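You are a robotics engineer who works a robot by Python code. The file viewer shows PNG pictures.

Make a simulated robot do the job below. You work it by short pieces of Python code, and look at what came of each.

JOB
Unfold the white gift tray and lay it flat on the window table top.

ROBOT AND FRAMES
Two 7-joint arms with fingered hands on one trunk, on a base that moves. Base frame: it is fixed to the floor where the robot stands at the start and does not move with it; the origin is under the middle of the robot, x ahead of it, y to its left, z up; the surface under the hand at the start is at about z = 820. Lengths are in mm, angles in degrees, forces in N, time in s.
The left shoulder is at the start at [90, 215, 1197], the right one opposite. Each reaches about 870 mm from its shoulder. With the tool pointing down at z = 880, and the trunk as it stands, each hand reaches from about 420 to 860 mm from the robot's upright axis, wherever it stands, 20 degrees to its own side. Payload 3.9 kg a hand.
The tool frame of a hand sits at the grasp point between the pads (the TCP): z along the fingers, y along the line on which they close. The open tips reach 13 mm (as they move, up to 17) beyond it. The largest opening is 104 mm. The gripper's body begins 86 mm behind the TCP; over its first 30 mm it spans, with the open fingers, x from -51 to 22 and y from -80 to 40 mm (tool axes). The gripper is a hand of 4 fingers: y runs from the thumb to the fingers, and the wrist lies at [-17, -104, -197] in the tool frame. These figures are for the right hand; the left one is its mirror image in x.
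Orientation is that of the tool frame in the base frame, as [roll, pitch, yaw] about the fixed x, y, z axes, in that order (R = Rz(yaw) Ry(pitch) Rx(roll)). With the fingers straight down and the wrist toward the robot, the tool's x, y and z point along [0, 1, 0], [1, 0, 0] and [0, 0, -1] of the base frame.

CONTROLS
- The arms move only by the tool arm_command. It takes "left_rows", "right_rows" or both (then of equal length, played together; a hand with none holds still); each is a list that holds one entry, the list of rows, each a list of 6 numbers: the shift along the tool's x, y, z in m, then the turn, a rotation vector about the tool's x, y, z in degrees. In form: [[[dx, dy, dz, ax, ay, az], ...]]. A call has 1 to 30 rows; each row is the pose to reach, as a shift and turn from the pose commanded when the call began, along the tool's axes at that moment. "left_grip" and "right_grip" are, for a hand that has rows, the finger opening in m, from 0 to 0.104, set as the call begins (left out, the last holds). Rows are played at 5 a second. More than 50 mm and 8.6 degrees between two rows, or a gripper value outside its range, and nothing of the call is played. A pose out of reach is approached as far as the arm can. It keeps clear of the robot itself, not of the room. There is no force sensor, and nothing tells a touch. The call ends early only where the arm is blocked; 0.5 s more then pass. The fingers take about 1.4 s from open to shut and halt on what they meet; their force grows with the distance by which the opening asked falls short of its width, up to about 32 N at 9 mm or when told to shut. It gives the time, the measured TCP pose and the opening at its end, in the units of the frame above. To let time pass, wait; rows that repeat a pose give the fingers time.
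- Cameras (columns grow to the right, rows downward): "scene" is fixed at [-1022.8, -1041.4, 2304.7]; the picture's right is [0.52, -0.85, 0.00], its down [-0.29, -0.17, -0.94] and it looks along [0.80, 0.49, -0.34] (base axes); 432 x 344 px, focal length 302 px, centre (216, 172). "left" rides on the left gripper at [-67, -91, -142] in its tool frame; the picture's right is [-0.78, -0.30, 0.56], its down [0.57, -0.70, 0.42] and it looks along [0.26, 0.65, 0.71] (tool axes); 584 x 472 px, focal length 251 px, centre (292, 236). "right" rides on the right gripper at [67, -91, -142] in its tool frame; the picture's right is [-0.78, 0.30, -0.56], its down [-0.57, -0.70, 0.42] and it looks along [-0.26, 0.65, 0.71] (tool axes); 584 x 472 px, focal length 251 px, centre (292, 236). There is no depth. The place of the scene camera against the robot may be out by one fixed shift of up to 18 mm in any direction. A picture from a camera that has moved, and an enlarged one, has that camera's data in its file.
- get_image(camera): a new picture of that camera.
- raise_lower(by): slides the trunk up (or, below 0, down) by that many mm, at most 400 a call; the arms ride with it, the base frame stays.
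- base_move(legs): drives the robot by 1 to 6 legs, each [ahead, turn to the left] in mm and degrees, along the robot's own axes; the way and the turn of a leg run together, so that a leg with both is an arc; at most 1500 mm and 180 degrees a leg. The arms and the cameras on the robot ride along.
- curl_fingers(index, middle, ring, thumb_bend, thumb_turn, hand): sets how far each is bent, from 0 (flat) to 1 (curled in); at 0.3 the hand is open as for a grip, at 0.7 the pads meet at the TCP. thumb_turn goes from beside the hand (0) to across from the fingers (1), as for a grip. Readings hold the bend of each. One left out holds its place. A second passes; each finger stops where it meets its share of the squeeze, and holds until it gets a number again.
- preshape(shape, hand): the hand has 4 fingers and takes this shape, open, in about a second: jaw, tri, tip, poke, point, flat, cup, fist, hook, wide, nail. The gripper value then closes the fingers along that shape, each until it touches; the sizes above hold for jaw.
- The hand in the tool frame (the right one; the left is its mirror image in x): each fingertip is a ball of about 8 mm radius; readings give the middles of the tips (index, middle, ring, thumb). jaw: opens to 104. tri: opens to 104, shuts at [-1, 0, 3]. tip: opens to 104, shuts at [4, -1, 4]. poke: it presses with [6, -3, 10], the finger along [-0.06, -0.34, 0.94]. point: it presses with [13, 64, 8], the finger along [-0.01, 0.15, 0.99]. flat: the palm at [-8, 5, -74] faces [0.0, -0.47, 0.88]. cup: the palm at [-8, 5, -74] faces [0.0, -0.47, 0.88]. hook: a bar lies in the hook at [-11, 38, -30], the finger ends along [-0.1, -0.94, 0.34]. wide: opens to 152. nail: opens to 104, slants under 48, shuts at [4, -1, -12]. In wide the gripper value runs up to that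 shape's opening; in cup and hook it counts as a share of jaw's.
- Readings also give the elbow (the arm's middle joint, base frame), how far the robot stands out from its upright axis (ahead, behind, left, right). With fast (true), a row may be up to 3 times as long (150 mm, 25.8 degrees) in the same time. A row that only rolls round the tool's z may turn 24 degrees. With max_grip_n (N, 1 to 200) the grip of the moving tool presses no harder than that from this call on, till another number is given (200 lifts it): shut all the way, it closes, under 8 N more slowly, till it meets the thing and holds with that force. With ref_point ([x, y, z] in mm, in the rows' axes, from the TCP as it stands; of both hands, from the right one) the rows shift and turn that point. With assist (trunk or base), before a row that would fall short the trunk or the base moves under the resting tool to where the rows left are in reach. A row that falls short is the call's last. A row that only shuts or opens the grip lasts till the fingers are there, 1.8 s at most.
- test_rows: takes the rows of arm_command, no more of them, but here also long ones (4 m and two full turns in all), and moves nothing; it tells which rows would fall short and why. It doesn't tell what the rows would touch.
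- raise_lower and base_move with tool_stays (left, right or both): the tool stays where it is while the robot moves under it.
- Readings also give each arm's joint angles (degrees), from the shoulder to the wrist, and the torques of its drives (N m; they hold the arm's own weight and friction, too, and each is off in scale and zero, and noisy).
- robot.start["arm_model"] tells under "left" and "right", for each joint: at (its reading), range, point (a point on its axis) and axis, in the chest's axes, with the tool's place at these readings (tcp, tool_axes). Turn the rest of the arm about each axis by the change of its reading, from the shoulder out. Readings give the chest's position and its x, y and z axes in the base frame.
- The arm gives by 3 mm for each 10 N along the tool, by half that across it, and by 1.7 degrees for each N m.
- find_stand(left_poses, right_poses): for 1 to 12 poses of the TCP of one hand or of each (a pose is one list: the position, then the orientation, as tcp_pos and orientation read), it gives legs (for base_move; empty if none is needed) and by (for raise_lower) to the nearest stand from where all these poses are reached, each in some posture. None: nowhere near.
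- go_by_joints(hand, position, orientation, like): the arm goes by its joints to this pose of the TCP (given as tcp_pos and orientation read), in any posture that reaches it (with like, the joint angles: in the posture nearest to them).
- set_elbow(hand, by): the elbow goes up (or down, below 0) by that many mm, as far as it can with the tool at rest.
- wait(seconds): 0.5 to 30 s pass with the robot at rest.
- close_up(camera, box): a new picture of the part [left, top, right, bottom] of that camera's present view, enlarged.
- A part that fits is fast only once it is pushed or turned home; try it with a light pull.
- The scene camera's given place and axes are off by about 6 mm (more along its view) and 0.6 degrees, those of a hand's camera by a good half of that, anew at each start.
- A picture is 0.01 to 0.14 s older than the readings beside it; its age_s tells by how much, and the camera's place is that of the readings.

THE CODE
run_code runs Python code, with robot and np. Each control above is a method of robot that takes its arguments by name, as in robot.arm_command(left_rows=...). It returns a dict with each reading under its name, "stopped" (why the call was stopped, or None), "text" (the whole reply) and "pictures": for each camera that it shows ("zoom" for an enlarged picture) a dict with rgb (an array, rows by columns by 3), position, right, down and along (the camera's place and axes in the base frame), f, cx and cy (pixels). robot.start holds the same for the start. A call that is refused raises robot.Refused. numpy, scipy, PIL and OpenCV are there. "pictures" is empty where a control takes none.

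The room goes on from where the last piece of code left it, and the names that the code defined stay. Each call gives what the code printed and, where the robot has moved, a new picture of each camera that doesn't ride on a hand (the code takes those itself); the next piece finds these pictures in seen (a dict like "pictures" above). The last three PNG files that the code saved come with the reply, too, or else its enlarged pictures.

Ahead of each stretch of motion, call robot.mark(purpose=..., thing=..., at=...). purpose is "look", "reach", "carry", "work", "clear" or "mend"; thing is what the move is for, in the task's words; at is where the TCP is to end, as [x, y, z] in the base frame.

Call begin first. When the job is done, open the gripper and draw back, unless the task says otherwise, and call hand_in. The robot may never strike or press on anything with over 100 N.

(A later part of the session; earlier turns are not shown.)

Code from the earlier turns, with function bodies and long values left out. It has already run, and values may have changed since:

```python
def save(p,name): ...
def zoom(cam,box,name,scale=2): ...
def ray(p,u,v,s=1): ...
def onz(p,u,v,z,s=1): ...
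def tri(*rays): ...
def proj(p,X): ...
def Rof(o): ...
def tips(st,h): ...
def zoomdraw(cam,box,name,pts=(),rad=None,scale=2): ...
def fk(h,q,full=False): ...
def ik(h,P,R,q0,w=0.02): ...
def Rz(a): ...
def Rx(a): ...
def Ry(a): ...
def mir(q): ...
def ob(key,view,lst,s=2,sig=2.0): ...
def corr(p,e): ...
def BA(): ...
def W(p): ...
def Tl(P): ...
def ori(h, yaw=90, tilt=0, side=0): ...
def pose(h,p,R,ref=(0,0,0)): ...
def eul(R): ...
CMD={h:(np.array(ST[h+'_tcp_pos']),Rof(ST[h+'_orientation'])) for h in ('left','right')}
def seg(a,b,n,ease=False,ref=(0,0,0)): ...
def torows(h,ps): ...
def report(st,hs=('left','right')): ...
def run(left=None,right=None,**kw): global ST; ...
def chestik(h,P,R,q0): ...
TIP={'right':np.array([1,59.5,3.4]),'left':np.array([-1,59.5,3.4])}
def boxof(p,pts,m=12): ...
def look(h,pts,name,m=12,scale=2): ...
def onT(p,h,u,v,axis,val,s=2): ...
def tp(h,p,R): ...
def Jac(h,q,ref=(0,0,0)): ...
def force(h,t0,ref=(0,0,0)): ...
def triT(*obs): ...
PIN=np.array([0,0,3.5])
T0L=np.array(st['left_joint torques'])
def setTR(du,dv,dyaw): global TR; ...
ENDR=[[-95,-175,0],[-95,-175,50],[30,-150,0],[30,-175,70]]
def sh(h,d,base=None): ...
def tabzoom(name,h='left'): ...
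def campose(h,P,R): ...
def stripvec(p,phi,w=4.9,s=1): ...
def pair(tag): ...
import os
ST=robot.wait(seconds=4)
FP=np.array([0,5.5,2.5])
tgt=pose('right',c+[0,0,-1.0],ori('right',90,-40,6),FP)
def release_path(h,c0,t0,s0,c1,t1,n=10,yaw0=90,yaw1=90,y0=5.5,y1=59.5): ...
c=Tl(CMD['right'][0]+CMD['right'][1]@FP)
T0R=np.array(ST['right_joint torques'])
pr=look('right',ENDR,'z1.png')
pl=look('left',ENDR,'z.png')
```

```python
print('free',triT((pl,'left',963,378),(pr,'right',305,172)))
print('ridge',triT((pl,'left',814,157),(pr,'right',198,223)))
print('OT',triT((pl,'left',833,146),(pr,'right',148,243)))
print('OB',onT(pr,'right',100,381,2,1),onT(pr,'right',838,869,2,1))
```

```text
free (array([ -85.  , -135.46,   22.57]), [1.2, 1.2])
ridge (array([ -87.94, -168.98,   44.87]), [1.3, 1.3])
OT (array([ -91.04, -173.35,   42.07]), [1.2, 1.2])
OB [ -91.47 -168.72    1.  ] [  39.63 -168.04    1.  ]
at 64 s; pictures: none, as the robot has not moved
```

```python
def ridge_ball(th,r=8.0):
    t=np.radians(th); al=np.radians(th+52)
    h2=np.array([-2.5*np.cos(t)+44.3*np.sin(t),0.8+2.5*np.sin(t)+44.3*np.cos(t)])
    d=np.interp(th,[10,45],[2.5,7])
    return h2+d*np.array([-np.sin(al),-np.cos(al)])+(r+0.3)*np.array([-np.cos(al),np.sin(al)])
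ths=[6,11,17,24,32,41,50,59,68,76]
print([ridge_ball(t).round(1).tolist() for t in ths])
R5=ori('right',90,5)
ps=[tp('right',[0,-167.7-ridge_ball(t)[0],ridge_ball(t)[1]],R5) for t in ths]
robot.mark(purpose='work',thing='right end wall of the white gift tray',at=ps[-1][0].round().tolist())
run(right=ps,left=seg(CMD['left'],pose('left',[-11,-21,-10],ori('left',90,7,1)),6))
print(force('left',T0L,[10,85,-12]),force('right',T0R,TIP['right']))
END2=[[-100,-150,0],[-100,-230,0],[-100,-170,60],[60,-150,0],[60,-230,60]]
pr=look('right',END2,'z1.png');pl=look('left',END2,'z.png')
```

```text
[[-4.4, 50.8], [-0.1, 51.0], [4.4, 50.4], [9.6, 49.3], [15.2, 47.4], [21.1, 44.5], [27.2, 40.8], [33.1, 36.0], [38.2, 30.4], [42.0, 24.8]]
t 67.1 stopped None
["left joints allow a turn about the tool's z of: [40.0, -120.0]", "right joints allow a turn about the tool's z of: [170.0, -120.0]"]
left tcp [ -8.4 -28.1   3.9] dev [ 2.6 -7.1 13.9] rot [-3.7 -1.1  0.4] w 151.7 bend [0.14, 0.17, 0.12, 0.0, 0.96] q [ 51.  16. -49.  79.  67. -70. -37.]
   tips [[-22.9, -110.9, 13.5], [2.7, -109.6, 11.1], [28.7, -113.1, 17.5], [-9.5, 55.1, 21.7]]
right tcp [   0.1 -267.    31. ] dev [-0.9  1.7 -2.4] rot [ 0.2 -0.1 -0.2] w 92.2 bend [0.32, 0.31, 0.3, 0.36, 0.97] q [ 31.  55. -20.  84.  91. -88. -70.]
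   tips [[-12.2, -208.8, 23.5], [11.0, -209.4, 21.5], [35.0, -207.4, 26.0], [-0.2, -326.7, 35.0]]
(array([ -2.59,   4.48, -19.22]), array([ 0.55, -0.7 ,  0.15, -0.27, -0.09, -0.14, -0.07])) (array([-0.34, -0.22, -0.8 ]), array([-0.07,  1.22, -0.96, -0.02,  0.22,  0.17,  0.05]))
at 68 s; pictures: scene, z1.png, z.png
```

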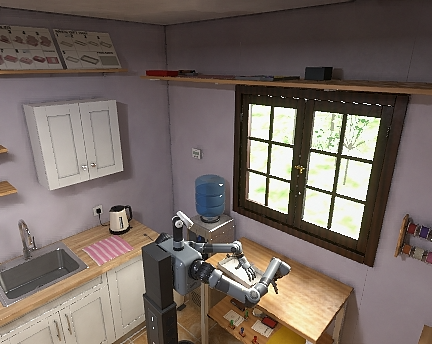

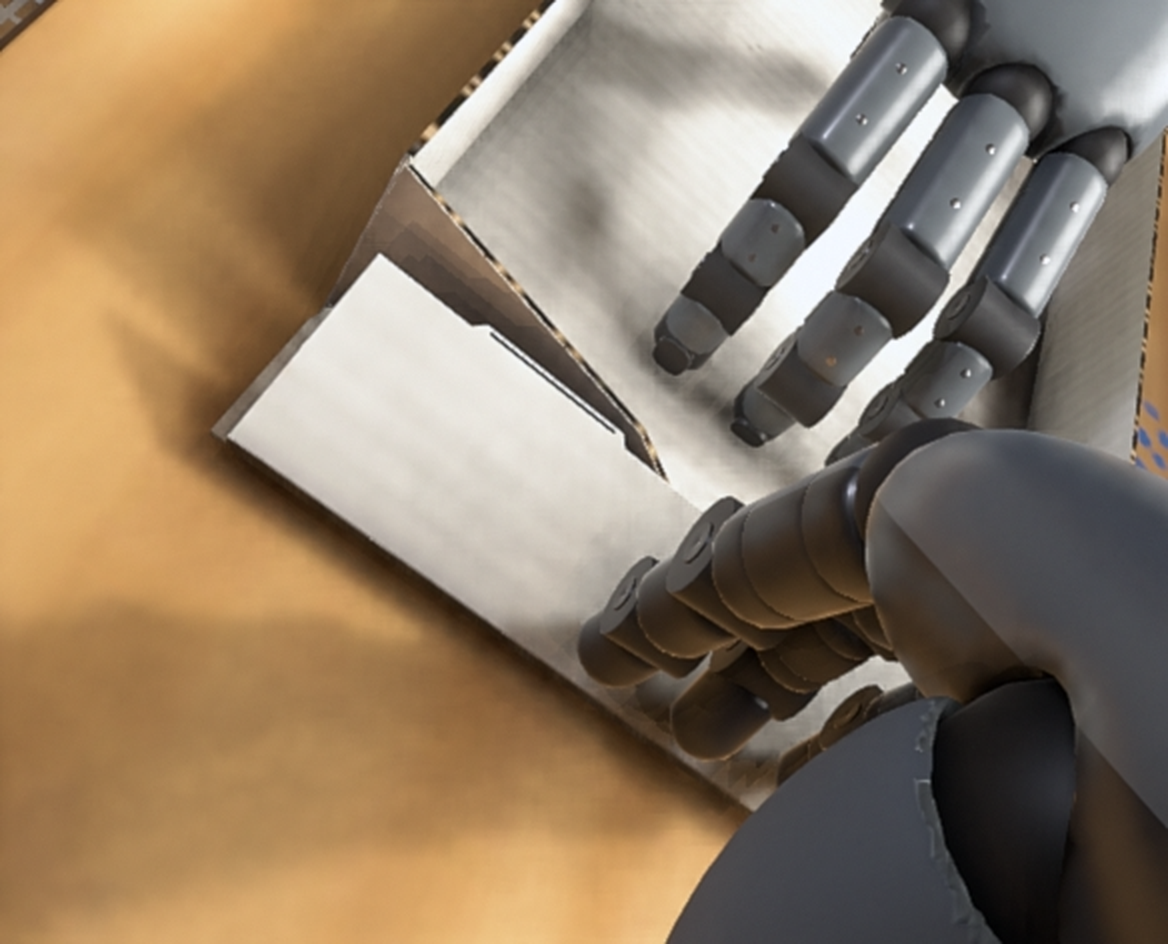

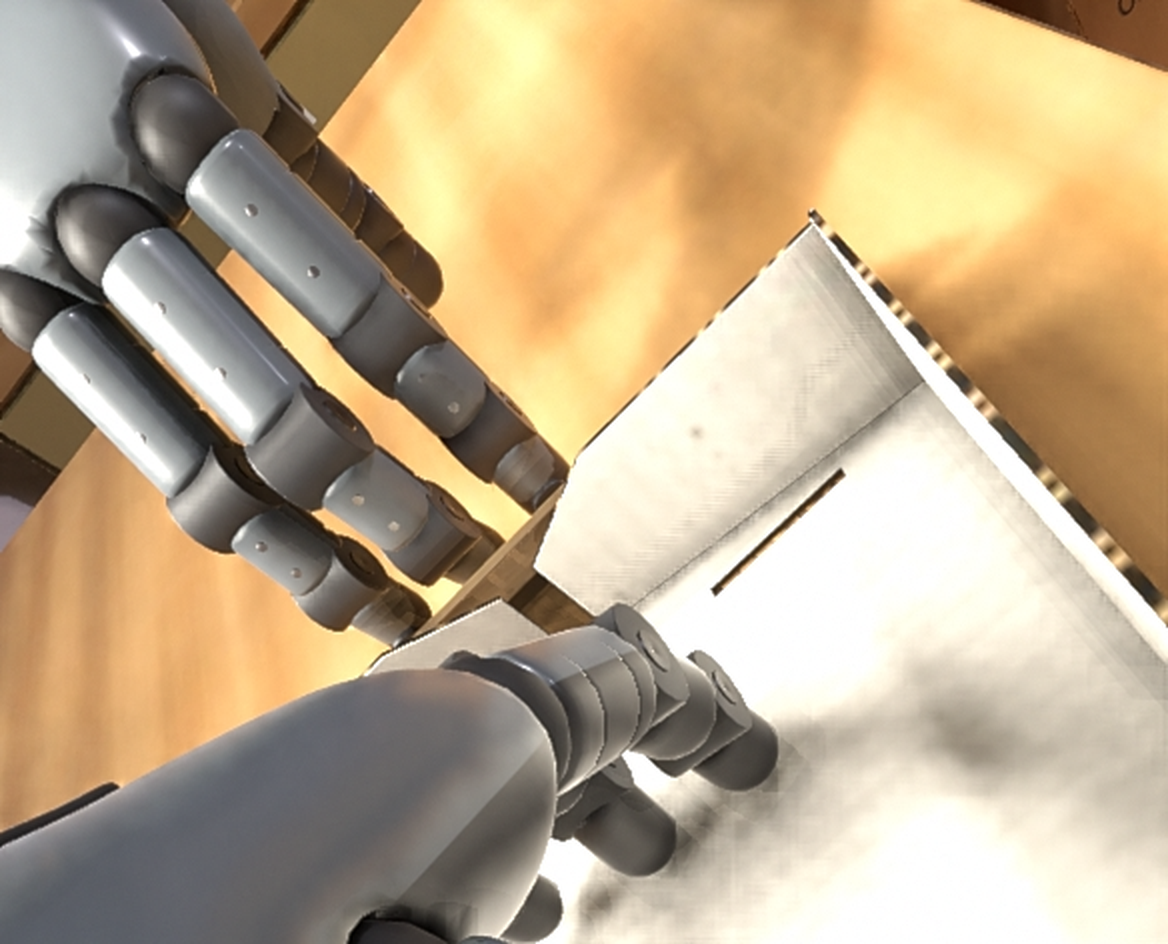

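```python
print('free',onT(pr,'right',380,254,0,-85),'ridge',onT(pr,'right',228,438,0,-88),'OT',onT(pr,'right',212,431,0,-91.3))
print('side top end',triT((pl,'left',812,209),(pr,'right',406,153)))
print('ear top',onT(pl,'left',575,462,2,38.5),onT(pr,'right',640,425,2,38.5),'ear tip',triT((pl,'left',535,566),(pr,'right',667,478)))
print('far ear tip',onT(pl,'left',500,600,2,26))
print('slot',onT(pl,'left',842,469,2,1.6),onT(pl,'left',712,592,2,1.6))
```

```text
free [ -85.   -182.2    35.19] ridge [ -88.   -211.4     6.58] OT [ -91.3  -209.16    2.57]
side top end (array([ -91.12, -164.97,   41.37]), [0.6, 0.6])
ear top [ -29.45 -167.67   38.5 ] [ -31.75 -177.88   38.5 ] ear tip (array([ -13.36, -168.54,   27.07]), [5.7, 5.7])
far ear tip [   4.59 -174.42   26.  ]
slot [ -66.29 -161.64    1.6 ] [ -30.09 -160.93    1.6 ]
at 68 s; pictures: none, as the robot has not moved
```

```python
def spline(h,pts,n,ref=None,yaws=None,sides=None):
    # pts: [u,v,z,tilt] through which the fingertips pass; n rows, even in path length
    from scipy.interpolate import PchipInterpolator
    ref=TIP[h] if ref is None else ref
    pts=np.array(pts,float); k=len(pts)
    ex=np.c_[pts,np.full(k,90.) if yaws is None else yaws,np.zeros(k) if sides is None else sides]
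    d=np.r_[0,np.cumsum(np.linalg.norm(np.diff(ex*[1,1,1,1.5,1.5,1.5],axis=0),axis=1))]
    f=PchipInterpolator(d,ex); out=[]
    for s in np.linspace(0,1,n+1)[1:]:
        e=f(s*d[-1]); out.append(pose(h,e[:3],ori(h,e[4],e[3],e[5]),ref))
    return out
def cur(h,ref=None):
    ref=TIP[h] if ref is None else ref
    return Tl(CMD[h][0]+CMD[h][1]@np.array(ref,float))
c=cur('right')
ps=spline('right',[[*c,5],[0,-206,46,9],[0,-185,58,15],[0,-162,52,20],[0,-156,36,22]],8)
robot.mark(purpose='reach',thing='inner wall at the right end of the white gift tray',at=ps[-1][0].round().tolist())
run(right=ps)
END3=[[-100,-150,0],[-100,-260,0],[-100,-170,60],[60,-150,0],[60,-260,60]]
pr=look('right',END2,'z1.png');pl=look('left',END2,'z.png')
```

```text
t 70.7 stopped None
["right joints allow a turn about the tool's z of: [150.0, -130.0]"]
left tcp [ -9.6 -25.    2.8] dev [ 1.4 -4.  12.8] rot [-3.7 -1.1  0.2] w 151.8 bend [0.14, 0.16, 0.12, 0.0, 0.96] q [ 51.  16. -49.  79.  67. -70. -38.]
   tips [[-24.4, -107.8, 12.4], [1.4, -109.4, 10.6], [27.2, -110.2, 16.4], [-10.4, 58.2, 20.6]]
right tcp [   2.  -208.7   59.4] dev [ 1.   1.2 -2.1] rot [-0.1 -0.   0.1] w 93.3 bend [0.32, 0.3, 0.3, 0.36, 0.97] q [ 39.  53. -32.  95.  77. -92. -52.]
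   tips [[-10.6, -155.3, 35.0], [13.0, -155.0, 32.4], [36.6, -153.1, 36.8], [2.1, -264.4, 80.9]]
at 72 s; pictures: scene, z1.png, z.png
```

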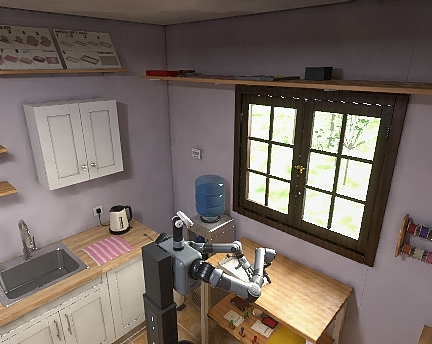

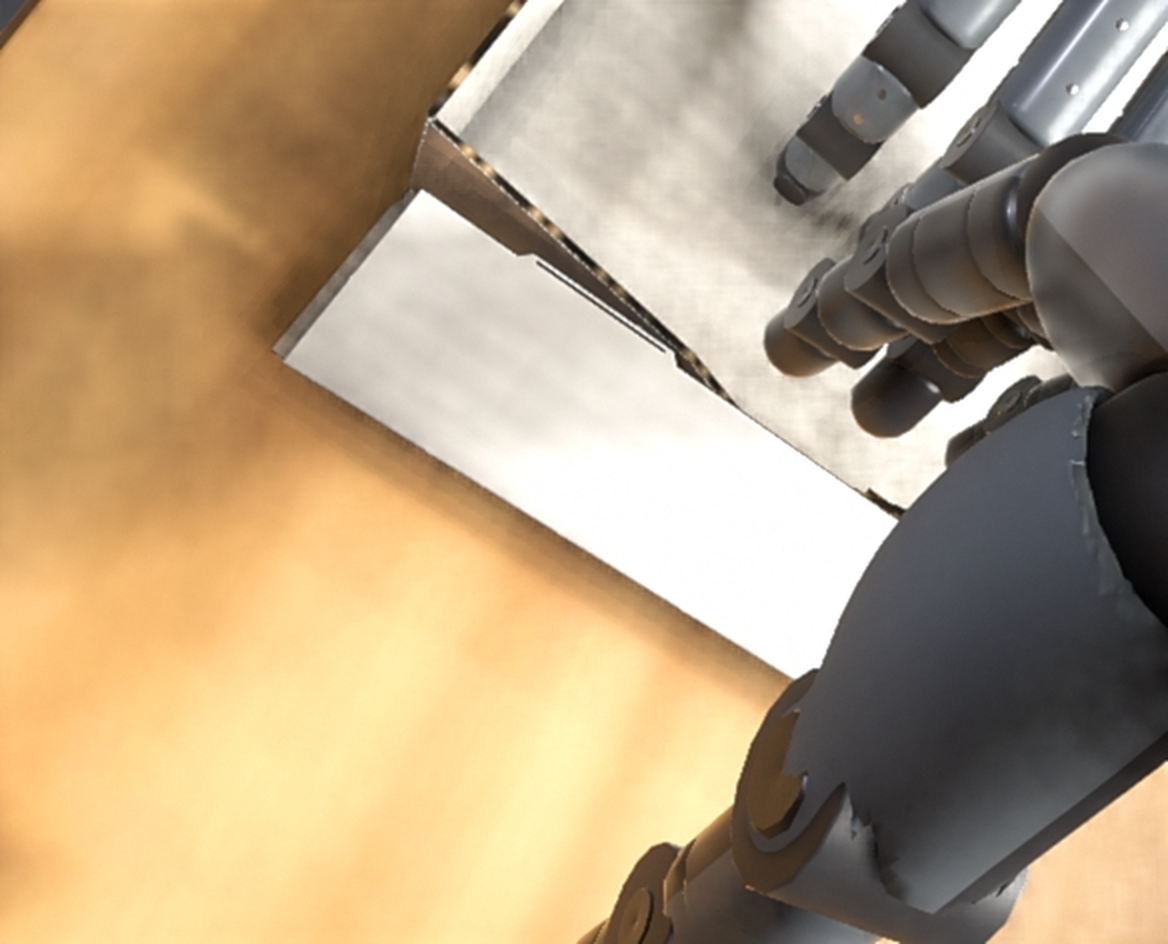

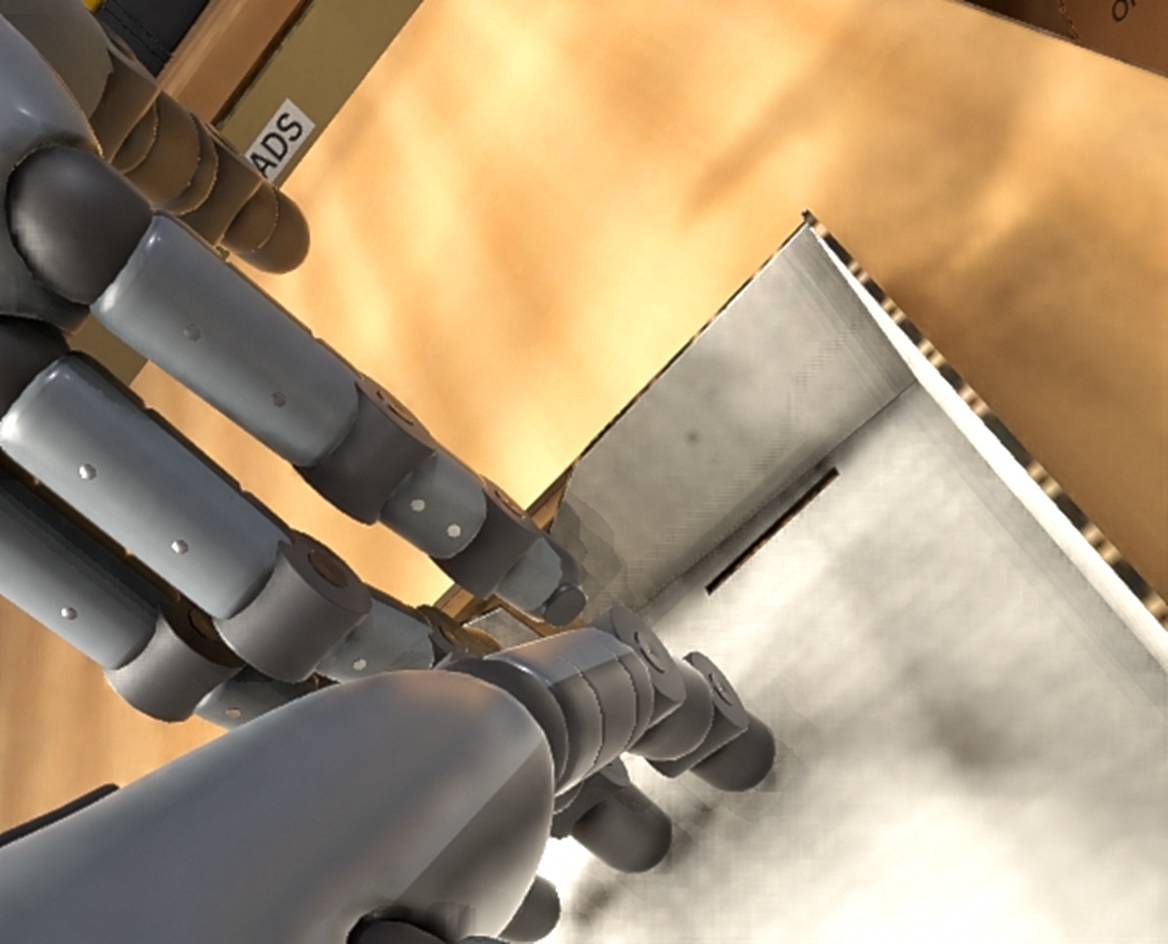

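```python
print('free',onT(pr,'right',420,190,0,-85),'ridge',onT(pr,'right',284,359,0,-88),'OT',onT(pr,'right',272,350,0,-91.3))
c=cur('right')
ps=spline('right',[[*c,22],[0,-170,31,22],[0,-195,31,22],[0,-218,29,18],[0,-234,20,12],[0,-241,9,8]],12)
robot.mark(purpose='work',thing='right end wall of the white gift tray',at=ps[-1][0].round().tolist())
run(right=ps)
print(force('right',T0R,TIP['right']))
pr=look('right',END3,'z1.png');pl=look('left',END3,'z.png')
```

```text
free [ -85.   -175.66   35.64] ridge [ -88.   -209.23   11.49] OT [ -91.3  -208.26    5.37]
t 75.0 stopped None
["right joints allow a turn about the tool's z of: [270.0, -110.0]"]
left tcp [-11.1 -27.6   0.8] dev [-0.1 -6.6 10.8] rot [-3.3 -0.9  0.4] w 151.9 bend [0.14, 0.14, 0.12, 0.0, 0.96] q [ 51.  16. -50.  78.  67. -70. -37.]
   tips [[-25.5, -110.5, 9.9], [0.8, -114.0, 11.2], [26.1, -112.7, 13.7], [-12.2, 55.5, 19.2]]
right tcp [   2.5 -299.3   22.8] dev [1.5 0.2 2.1] rot [ 1.  -0.4  0.4] w 93.0 bend [0.32, 0.29, 0.31, 0.36, 0.97] q [ 32.  56. -21.  80.  90. -89. -74.]
   tips [[-10.3, -240.7, 14.1], [12.7, -237.9, 12.5], [37.2, -241.2, 15.0], [2.9, -358.8, 29.1]]
(array([ 1.73, -2.12, -8.09]), array([ 0.41,  0.92, -1.43,  0.34,  0.01,  0.07,  0.21]))
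at 76 s; pictures: scene, z1.png, z.png
```

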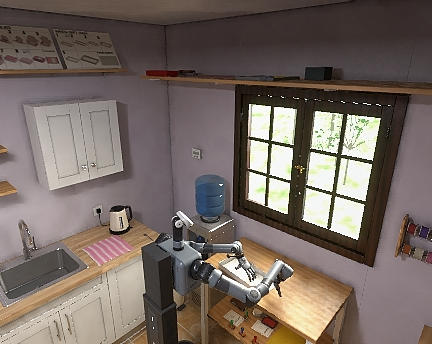

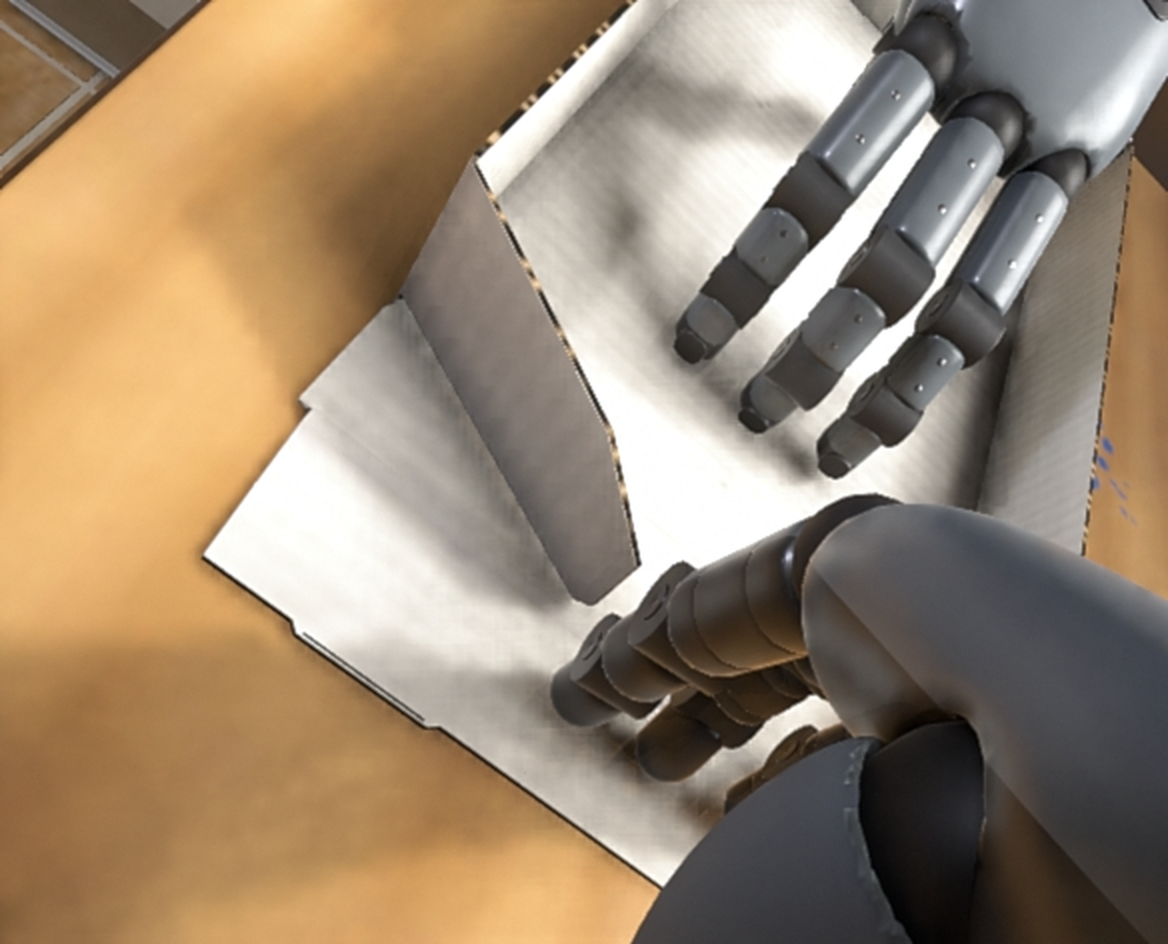

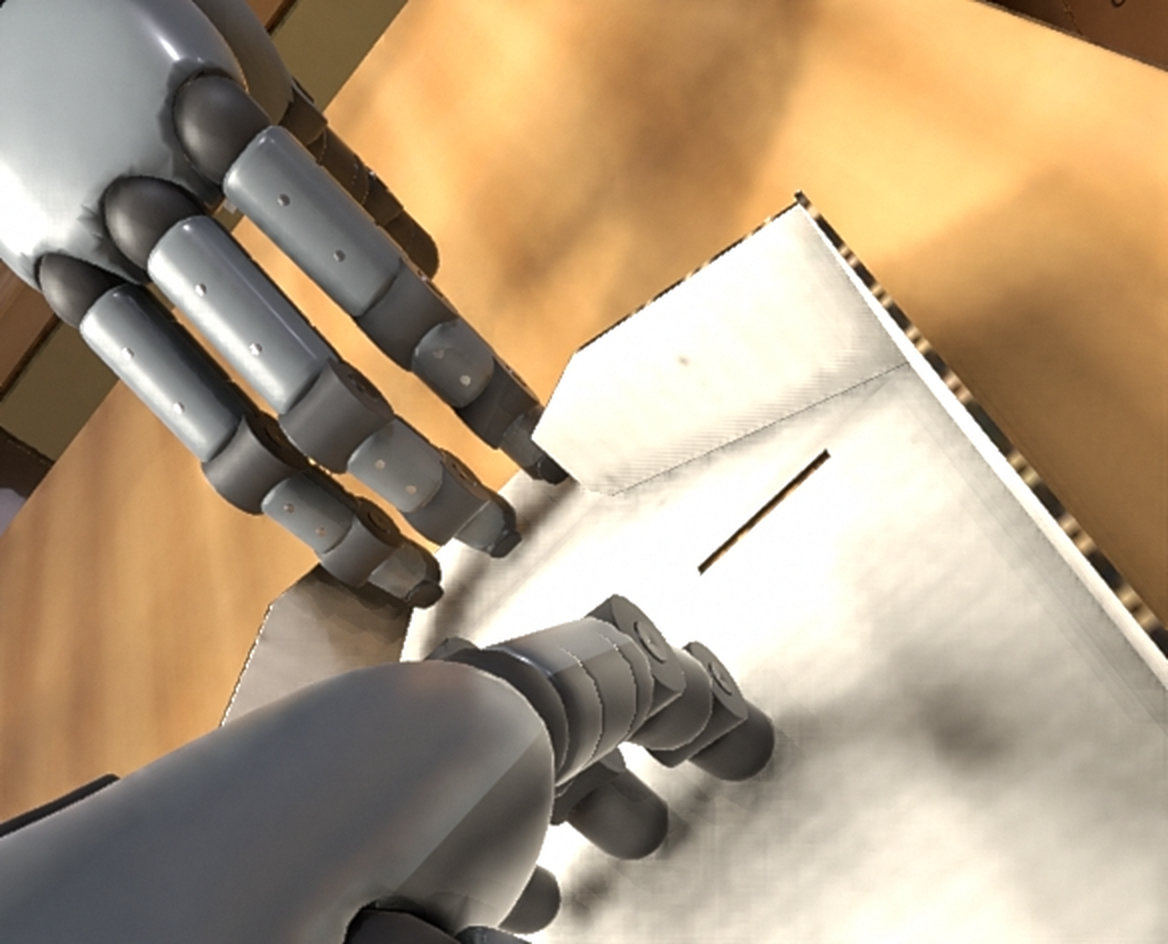

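```python
c=cur('right')
ps=spline('right',[[*c,8],[4,-233,20,8],[30,-229,22,8],[60,-228,22,8]],7)
robot.mark(purpose='work',thing='far ear at the right end of the white gift tray',at=ps[-1][0].round().tolist())
run(right=ps)
c=cur('right')
ps=spline('right',[[*c,8],[25,-200,25,8],[-8,-186,23,8],[-24,-196,22,8],[-42,-220,22,8],[-65,-231,22,8],[-84,-231,22,8]],14)
robot.mark(purpose='work',thing='near ear at the right end of the white gift tray',at=ps[-1][0].round().tolist())
run(right=ps)
END4=[[-130,-150,0],[-130,-260,0],[-130,-170,60],[110,-150,0],[110,-260,60]]
pr=look('right',END4,'z1.png');pl=look('left',END4,'z.png')
```

```text
t 79.1 stopped None
["right joints allow a turn about the tool's z of: [230.0, -30.0]"]
left tcp [ -9.5 -27.4   2.8] dev [ 1.5 -6.4 12.8] rot [-3.6 -1.1  0.1] w 151.8 bend [0.14, 0.16, 0.12, 0.0, 0.96] q [ 51.  15. -49.  79.  67. -70. -38.]
   tips [[-24.4, -110.2, 12.2], [1.1, -112.2, 11.2], [27.2, -112.6, 16.3], [-10.2, 55.8, 20.7]]
right tcp [  60.3 -285.7   33.8] dev [-0.7  0.8  0.1] rot [ 0.4 -0.1 -0.1] w 93.1 bend [0.32, 0.3, 0.3, 0.36, 0.97] q [ 46.  49. -27.  62.  87. -90. -78.]
   tips [[48.0, -227.0, 24.5], [71.6, -226.4, 22.0], [95.6, -226.4, 25.5], [60.2, -345.1, 40.7]]
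t 82.4 stopped None
["right joints allow a turn about the tool's z of: [160.0, -140.0]"]
left tcp [ -9.5 -27.2   2.6] dev [ 1.5 -6.2 12.6] rot [-3.6 -1.1  0.1] w 151.9 bend [0.14, 0.16, 0.12, 0.0, 0.96] q [ 51.  15. -49.  79.  67. -70. -38.]
   tips [[-24.4, -110.0, 12.0], [1.0, -112.0, 11.0], [27.2, -112.4, 16.1], [-10.2, 56.0, 20.5]]
right tcp [ -84.2 -287.8   32.2] dev [-1.2  1.6 -1.5] rot [ 0.3 -0.2 -0.2] w 93.1 bend [0.32, 0.3, 0.3, 0.36, 0.97] q [ 12.  67. -12. 105.  95. -83. -66.]
   tips [[-96.4, -229.2, 22.8], [-72.8, -228.6, 20.4], [-48.8, -228.6, 23.9], [-84.5, -347.2, 39.2]]
at 84 s; pictures: scene, z1.png, z.png
```

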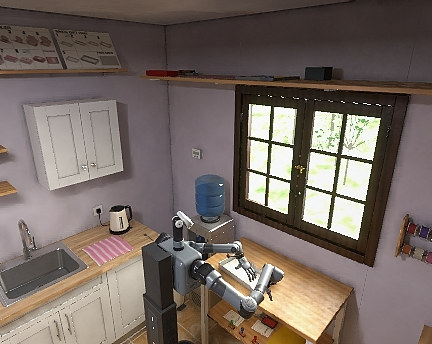

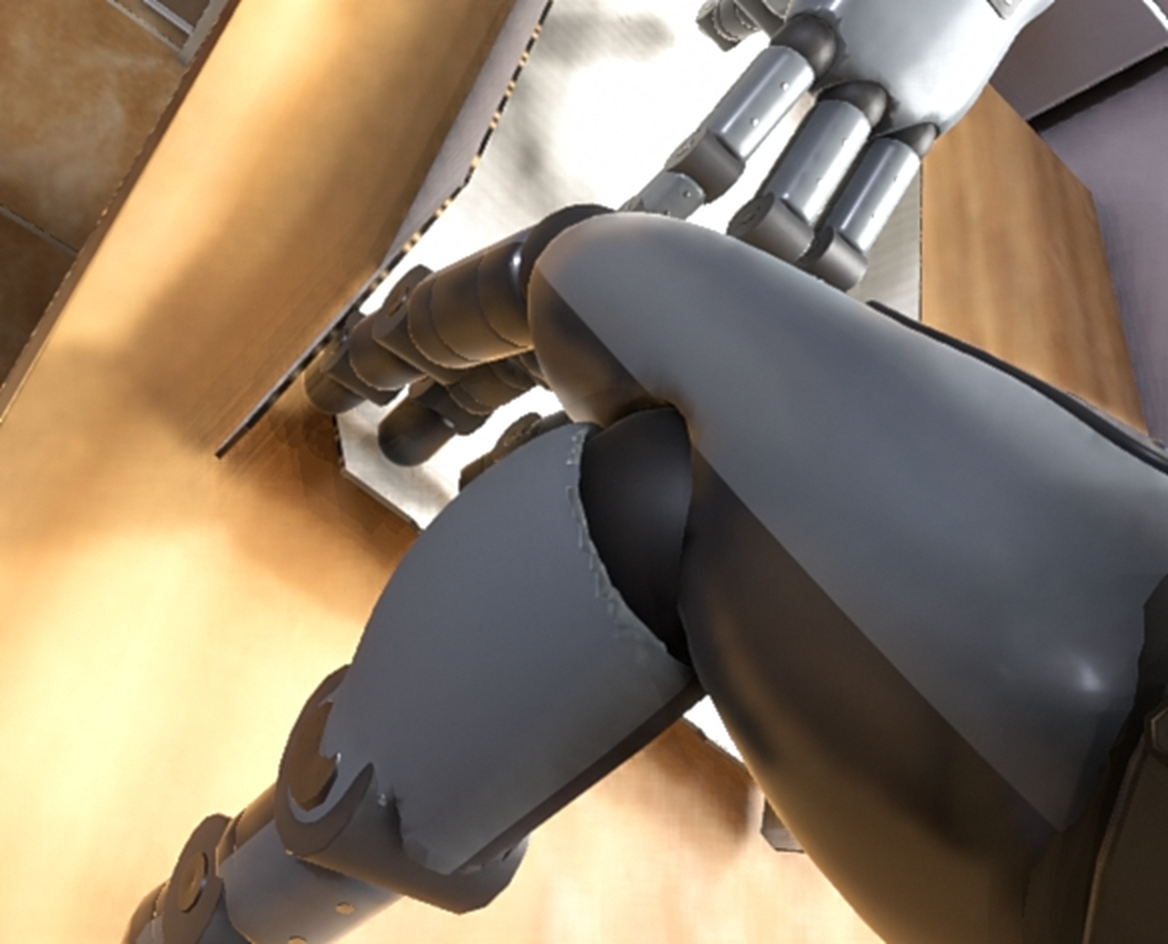

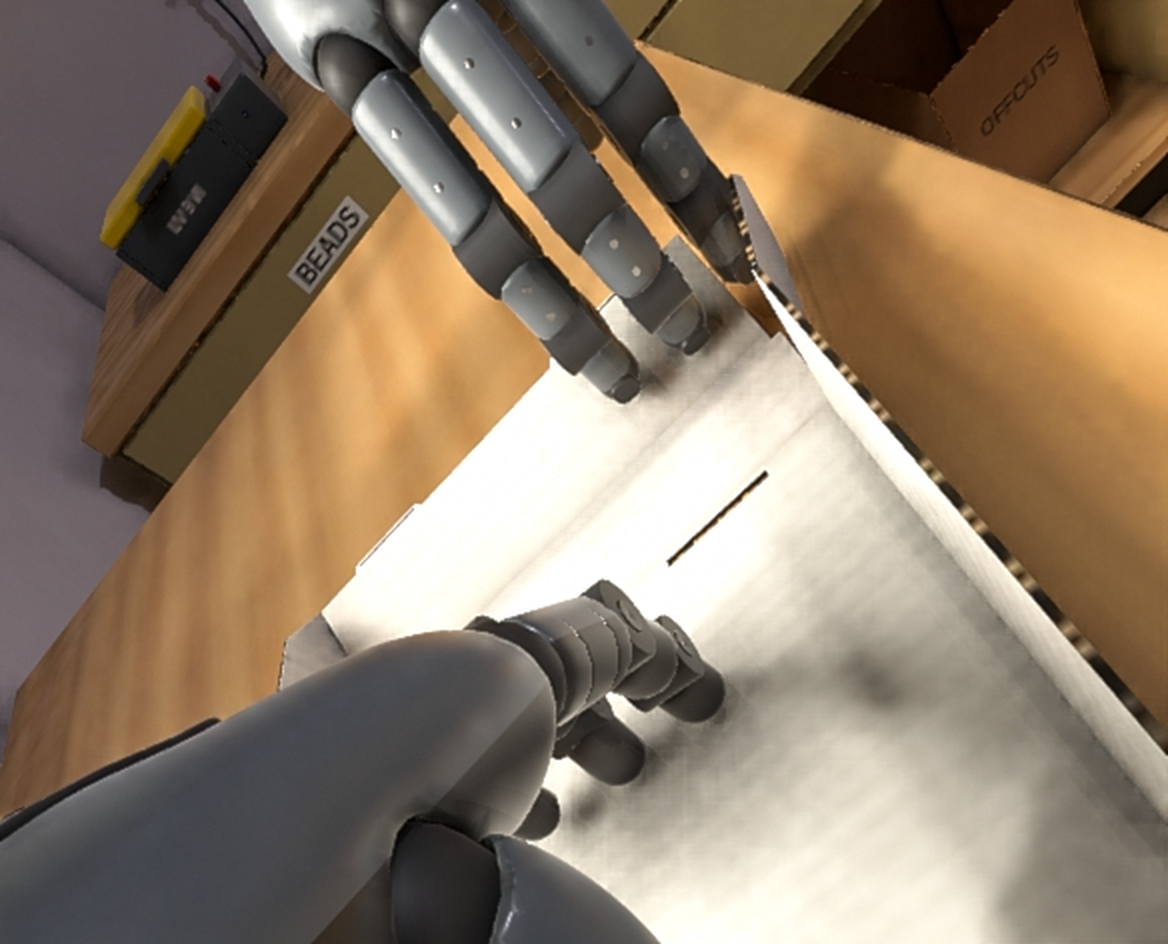

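```python
RPL=ori('left',90,-4,-6)
ZERO=np.zeros(3)
cl=cur('left',ZERO); cr=cur('right',ZERO); print(cl,cr)
psL=spline('left',[[*cl,7],[-10,-24,8,4],[-8,10,55,2],[-5,90,74,0],[-3,160,72,-3],[-3,171,62,-4]],13,ref=ZERO,sides=[1,0,0,-2,-5,-6])
psR=spline('right',[[*cr,8],[-70,-283,65,8],[-35,-210,72,6],[-12,-135,50,4]],13,ref=ZERO)
robot.mark(purpose='reach',thing='left end wall of the white gift tray',at=psL[-1][0].round().tolist())
for p in psL[::3]+[psL[-1]]: print(chestik('left',*p,np.array(ST['left_joint angles']))[0].round(),end=' ')
run(left=psL[:2],right=psR[:2])
run(left=psL[2:],right=psR[2:],left_grip=0.04)
ENDL=[[-95,180,0],[-95,180,50],[95,160,0],[95,180,50]]
pr=look('right',ENDL,'z1.png');pl=look('left',ENDL,'z.png'); save(robot.get_image(camera='right')['pictures']['right'],'z2.png')
```

```text
[-11. -21. -10.] [ -83.   -289.45   33.65]
[ 53.  15. -49.  77.  69. -72. -38.] [ 52.  22. -44.  85.  73. -76. -37.] [ 50.  28. -40.  89.  79. -80. -40.] [ 47.  34. -35.  89.  85. -83. -45.] [ 44.  37. -31.  84.  91. -86. -52.] [ 44.  37. -31.  84.  91. -86. -52.] t 85.7 stopped None
["left joints allow a turn about the tool's z of: [50.0, -130.0]", "right joints allow a turn about the tool's z of: [150.0, -140.0]"]
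left tcp [ -9.5 -17.6  25. ] dev [-0.2  1.  -0.7] rot [ 0.  -0.  -0.1] w 151.9 bend [0.14, 0.16, 0.12, 0.0, 0.96] q [ 52.  17. -47.  80.  70. -74. -37.]
   tips [[-24.3, -100.3, 35.4], [1.5, -101.3, 33.5], [27.4, -102.9, 37.6], [-9.2, 65.6, 42.5]]
right tcp [ -72.4 -283.1   62.5] dev [-0.7  1.  -1.2] rot [ 0.3 -0.  -0.2] w 93.1 bend [0.32, 0.3, 0.3, 0.36, 0.97] q [ 16.  68. -12. 105.  97. -86. -63.]
   tips [[-84.6, -224.5, 53.1], [-61.0, -223.9, 50.6], [-37.0, -223.9, 54.0], [-72.6, -342.5, 69.5]]
t 88.6 stopped None
["left joints allow a turn about the tool's z of: [120.0, -140.0]", "right joints allow a turn about the tool's z of: [140.0, -140.0]"]
left tcp [ -4.  170.1  63.8] dev [-1.  -0.9  1.8] rot [-0.1  0.1  0.2] w 37.1 bend [0.55, 0.54, 0.54, 0.56, 1.0] q [ 43.  36. -29.  85.  89. -87. -51.]
   tips [[-13.5, 142.8, 62.9], [6.9, 142.2, 60.7], [27.2, 142.2, 61.9], [-4.4, 197.9, 59.3]]
right tcp [ -13.7 -133.4   49. ] dev [-1.7  1.6 -1. ] rot [ 0.   0.1 -0.2] w 93.1 bend [0.32, 0.3, 0.3, 0.36, 0.97] q [ 33.  50. -27.  99.  87. -83. -52.]
   tips [[-25.9, -74.3, 43.5], [-2.3, -73.6, 40.9], [21.7, -73.8, 44.3], [-13.9, -193.2, 52.1]]
at 91 s; pictures: scene, z1.png, z.png, z2.png
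```

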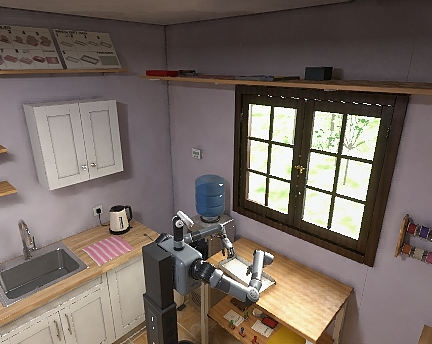

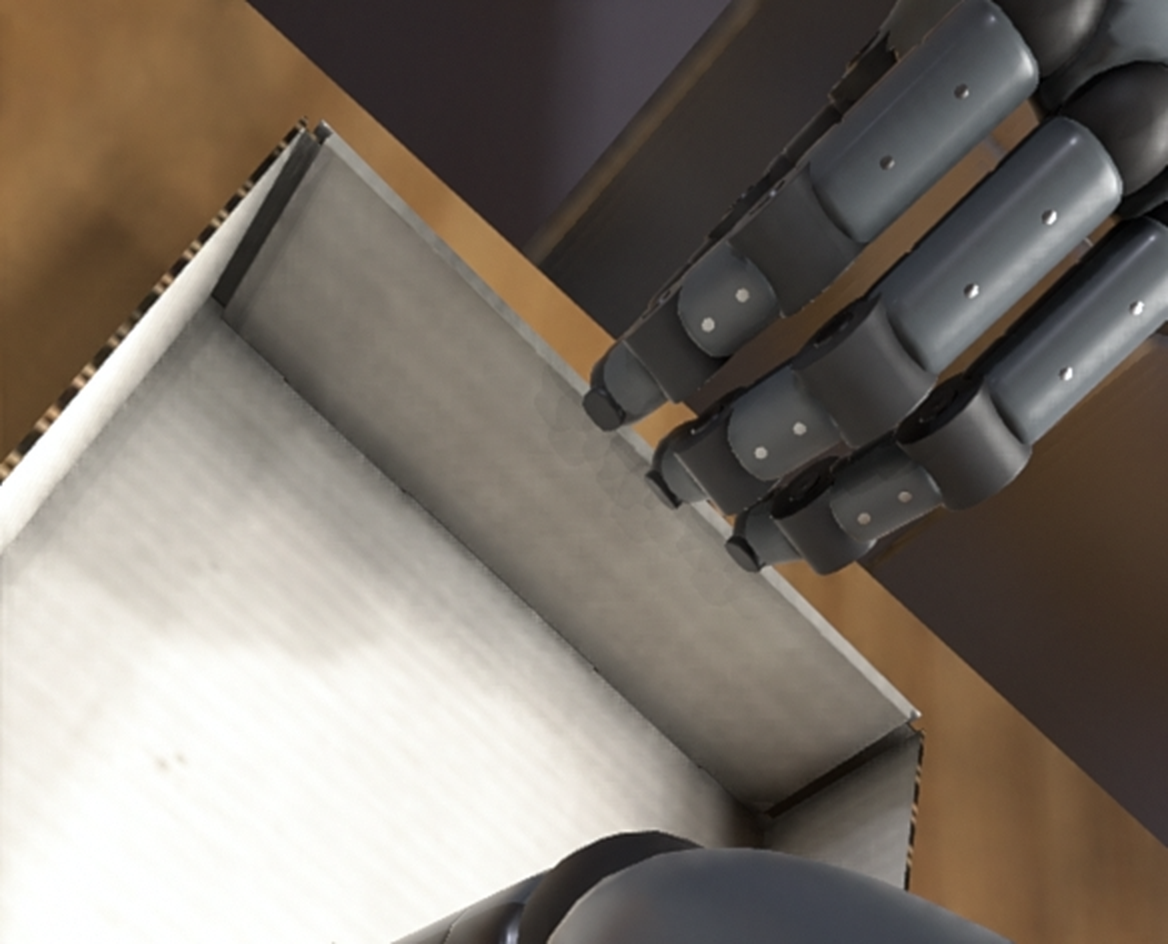

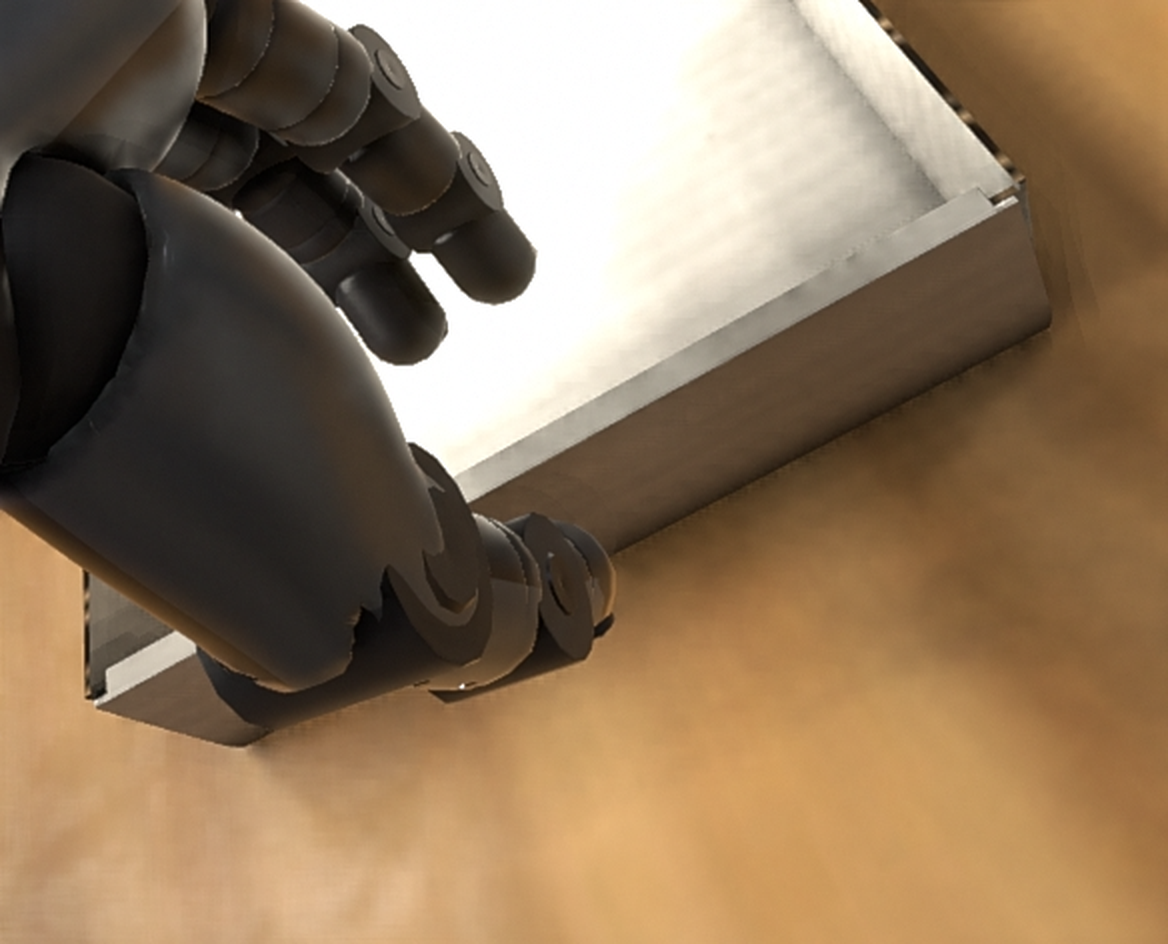

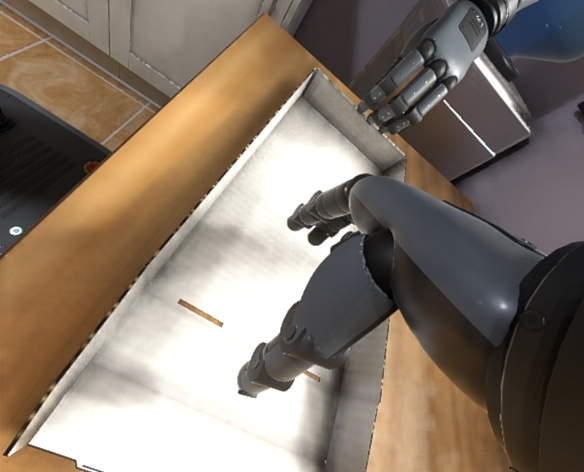

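```python
N1,e1=triT((pr,'right',323,120),(pl,'left',1018,203));N2,e2=triT((pr,'right',920,714),(pl,'left',96,706));print(N1,e1,N2,e2)
B1=onT(pl,'left',1050,325,2,1);B2=onT(pl,'left',245,747,2,1);print(B1,B2)
pz=zoom('right',[0,330,150,472],'z.png')
zoom('scene',[215,250,280,298],'z1.png')
```

```text
[-88.94 172.76  44.57] [1.3, 1.3] [ 92.35 170.79  44.87] [0.2, 0.2]
[-87.25 171.16   1.  ] [ 93.06 169.69   1.  ]
at 93 s; pictures: z.png, z1.png
```

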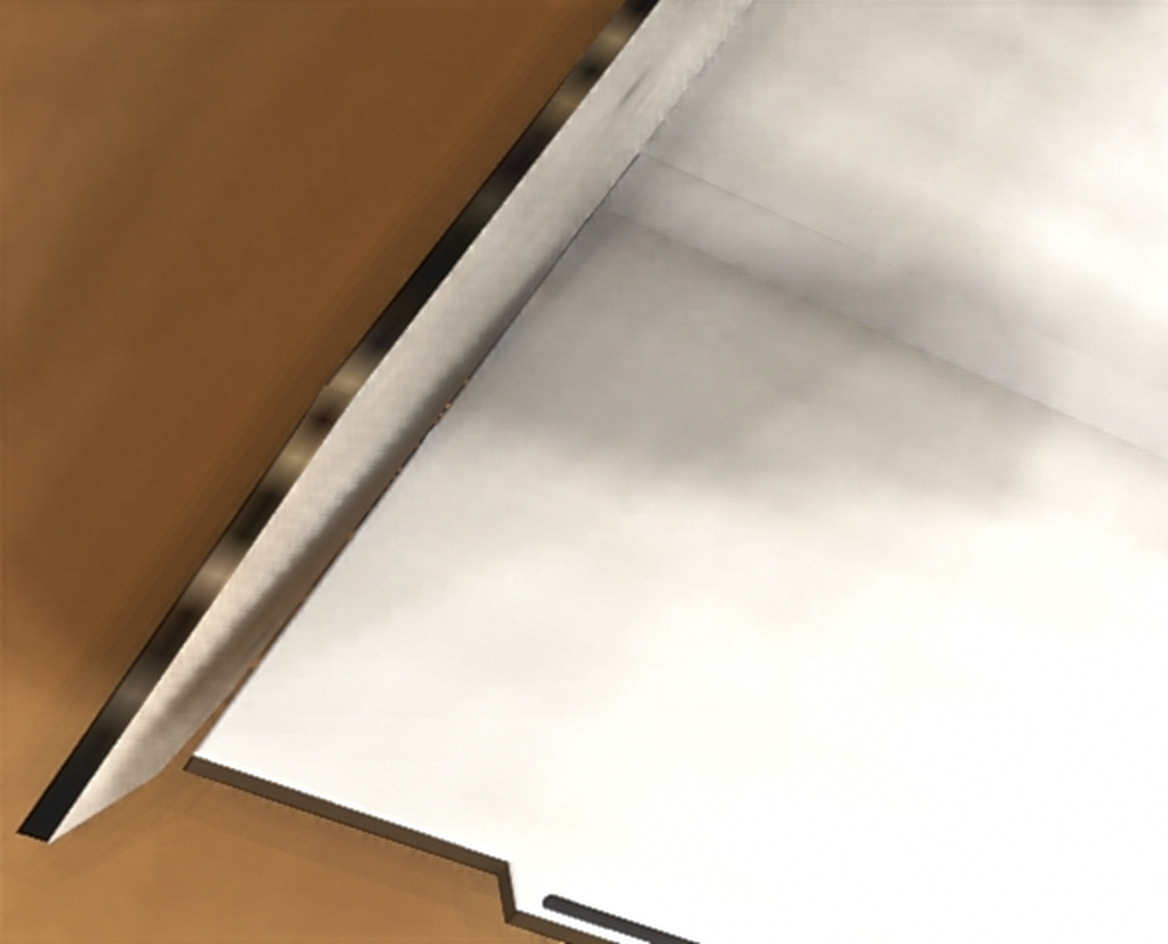

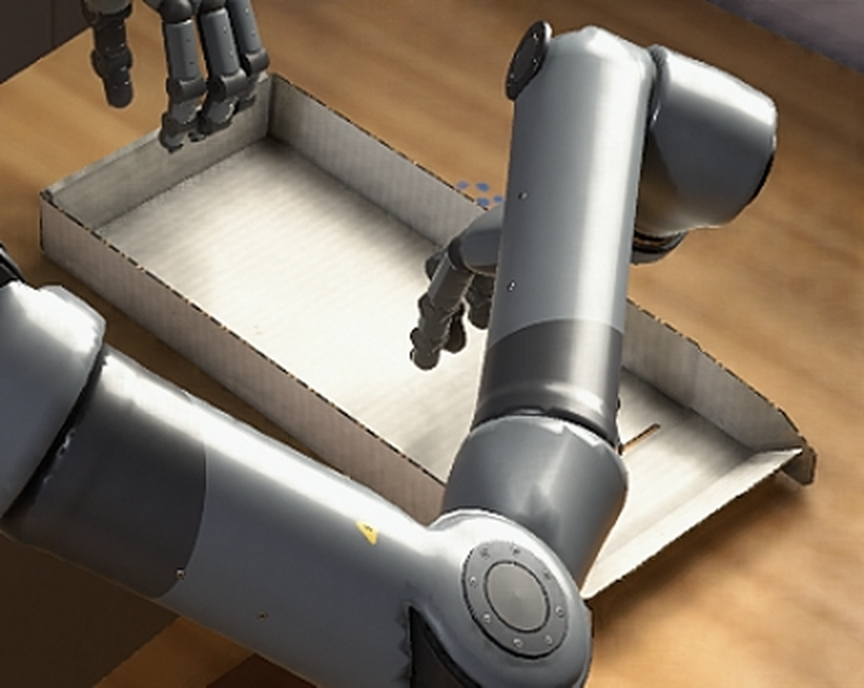

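```python
pinL=pose('left',[0,166.2,26],RPL,PIN)
robot.mark(purpose='reach',thing='left end wall of the white gift tray',at=pinL[0].round().tolist())
st=robot.preshape(shape='wide',hand='right'); ST=st
run(left=seg(CMD['left'],pinL,5,True,ref=PIN),left_grip=0.026)
T0L=np.array(ST['left_joint torques'])
run(left=[pinL],left_grip=0.0)
tgt=sh('left',[10.5,-109.5,0])
robot.mark(purpose='carry',thing='white gift tray',at=tgt[0].round().tolist())
run(left=seg(CMD['left'],tgt,8,True))
ENDL2=[[-95,70,0],[-95,70,50],[105,50,0],[105,70,50]]
pr=look('right',ENDL2,'z1.png');pl=look('left',ENDL2,'z.png')
```

```text
t 95.6 stopped None
["left joints allow a turn about the tool's z of: [70.0, -150.0]"]
left tcp [  0.1 165.4  29.2] dev [-0.2 -1.1 -0.3] rot [0.  0.2 0.2] w 25.5 bend [0.6, 0.59, 0.6, 0.6, 1.0] q [ 42.  34. -31.  82.  87. -85. -55.]
   tips [[-9.2, 144.3, 27.3], [10.8, 144.5, 25.8], [30.8, 144.6, 27.5], [-0.3, 186.7, 25.1]]
right tcp [ -13.4 -133.2   48.9] dev [-1.4  1.8 -1.1] rot [ 0.   0.1 -0.2] w 151.0 bend [0.14, 0.16, 0.13, 0.0, 0.96] q [ 33.  50. -27.  99.  87. -83. -52.]
   tips [[-27.7, -49.1, 58.3], [-2.2, -48.8, 56.2], [24.3, -49.4, 59.8], [-13.6, -214.1, 68.6]]
t 97.3 stopped None
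["left joints allow a turn about the tool's z of: [70.0, -150.0]"]
left tcp [ -0.  165.5  29.5] dev [-0.4 -0.9 -0. ] rot [0.  0.  0.2] w 1.1 bend [0.7, 0.71, 0.71, 0.68, 1.0] q [ 42.  34. -31.  82.  87. -85. -55.]
   tips [[-7.3, 158.4, 26.9], [10.5, 159.8, 25.7], [29.9, 161.0, 26.2], [0.1, 174.8, 26.6]]
right tcp [ -13.5 -133.2   49. ] dev [-1.5  1.8 -1. ] rot [ 0.   0.1 -0.2] w 151.0 bend [0.14, 0.16, 0.13, 0.0, 0.96] q [ 33.  50. -27.  99.  87. -83. -52.]
   tips [[-27.8, -49.1, 58.4], [-2.3, -48.7, 56.3], [24.2, -49.3, 59.9], [-13.7, -214.0, 68.7]]
t 99.3 stopped None
["left joints allow a turn about the tool's z of: [40.0, -150.0]"]
left tcp [11.2 58.1 28.9] dev [ 0.3  1.1 -0.6] rot [0.  0.2 0.2] w 0.5 bend [0.7, 0.71, 0.71, 0.68, 1.0] q [ 49.  22. -37.  75.  82. -79. -49.]
   tips [[3.8, 51.0, 26.3], [21.7, 52.3, 25.1], [41.1, 53.6, 25.5], [11.3, 67.3, 26.0]]
right tcp [ -13.2 -133.5   48.6] dev [-1.2  1.5 -1.4] rot [ 0.   0.1 -0.2] w 151.0 bend [0.14, 0.16, 0.13, 0.0, 0.96] q [ 33.  50. -27.  98.  87. -83. -52.]
   tips [[-27.5, -49.4, 58.0], [-2.0, -49.0, 55.9], [24.5, -49.7, 59.5], [-13.4, -214.3, 68.3]]
at 99 s; pictures: scene, z1.png, z.png
```

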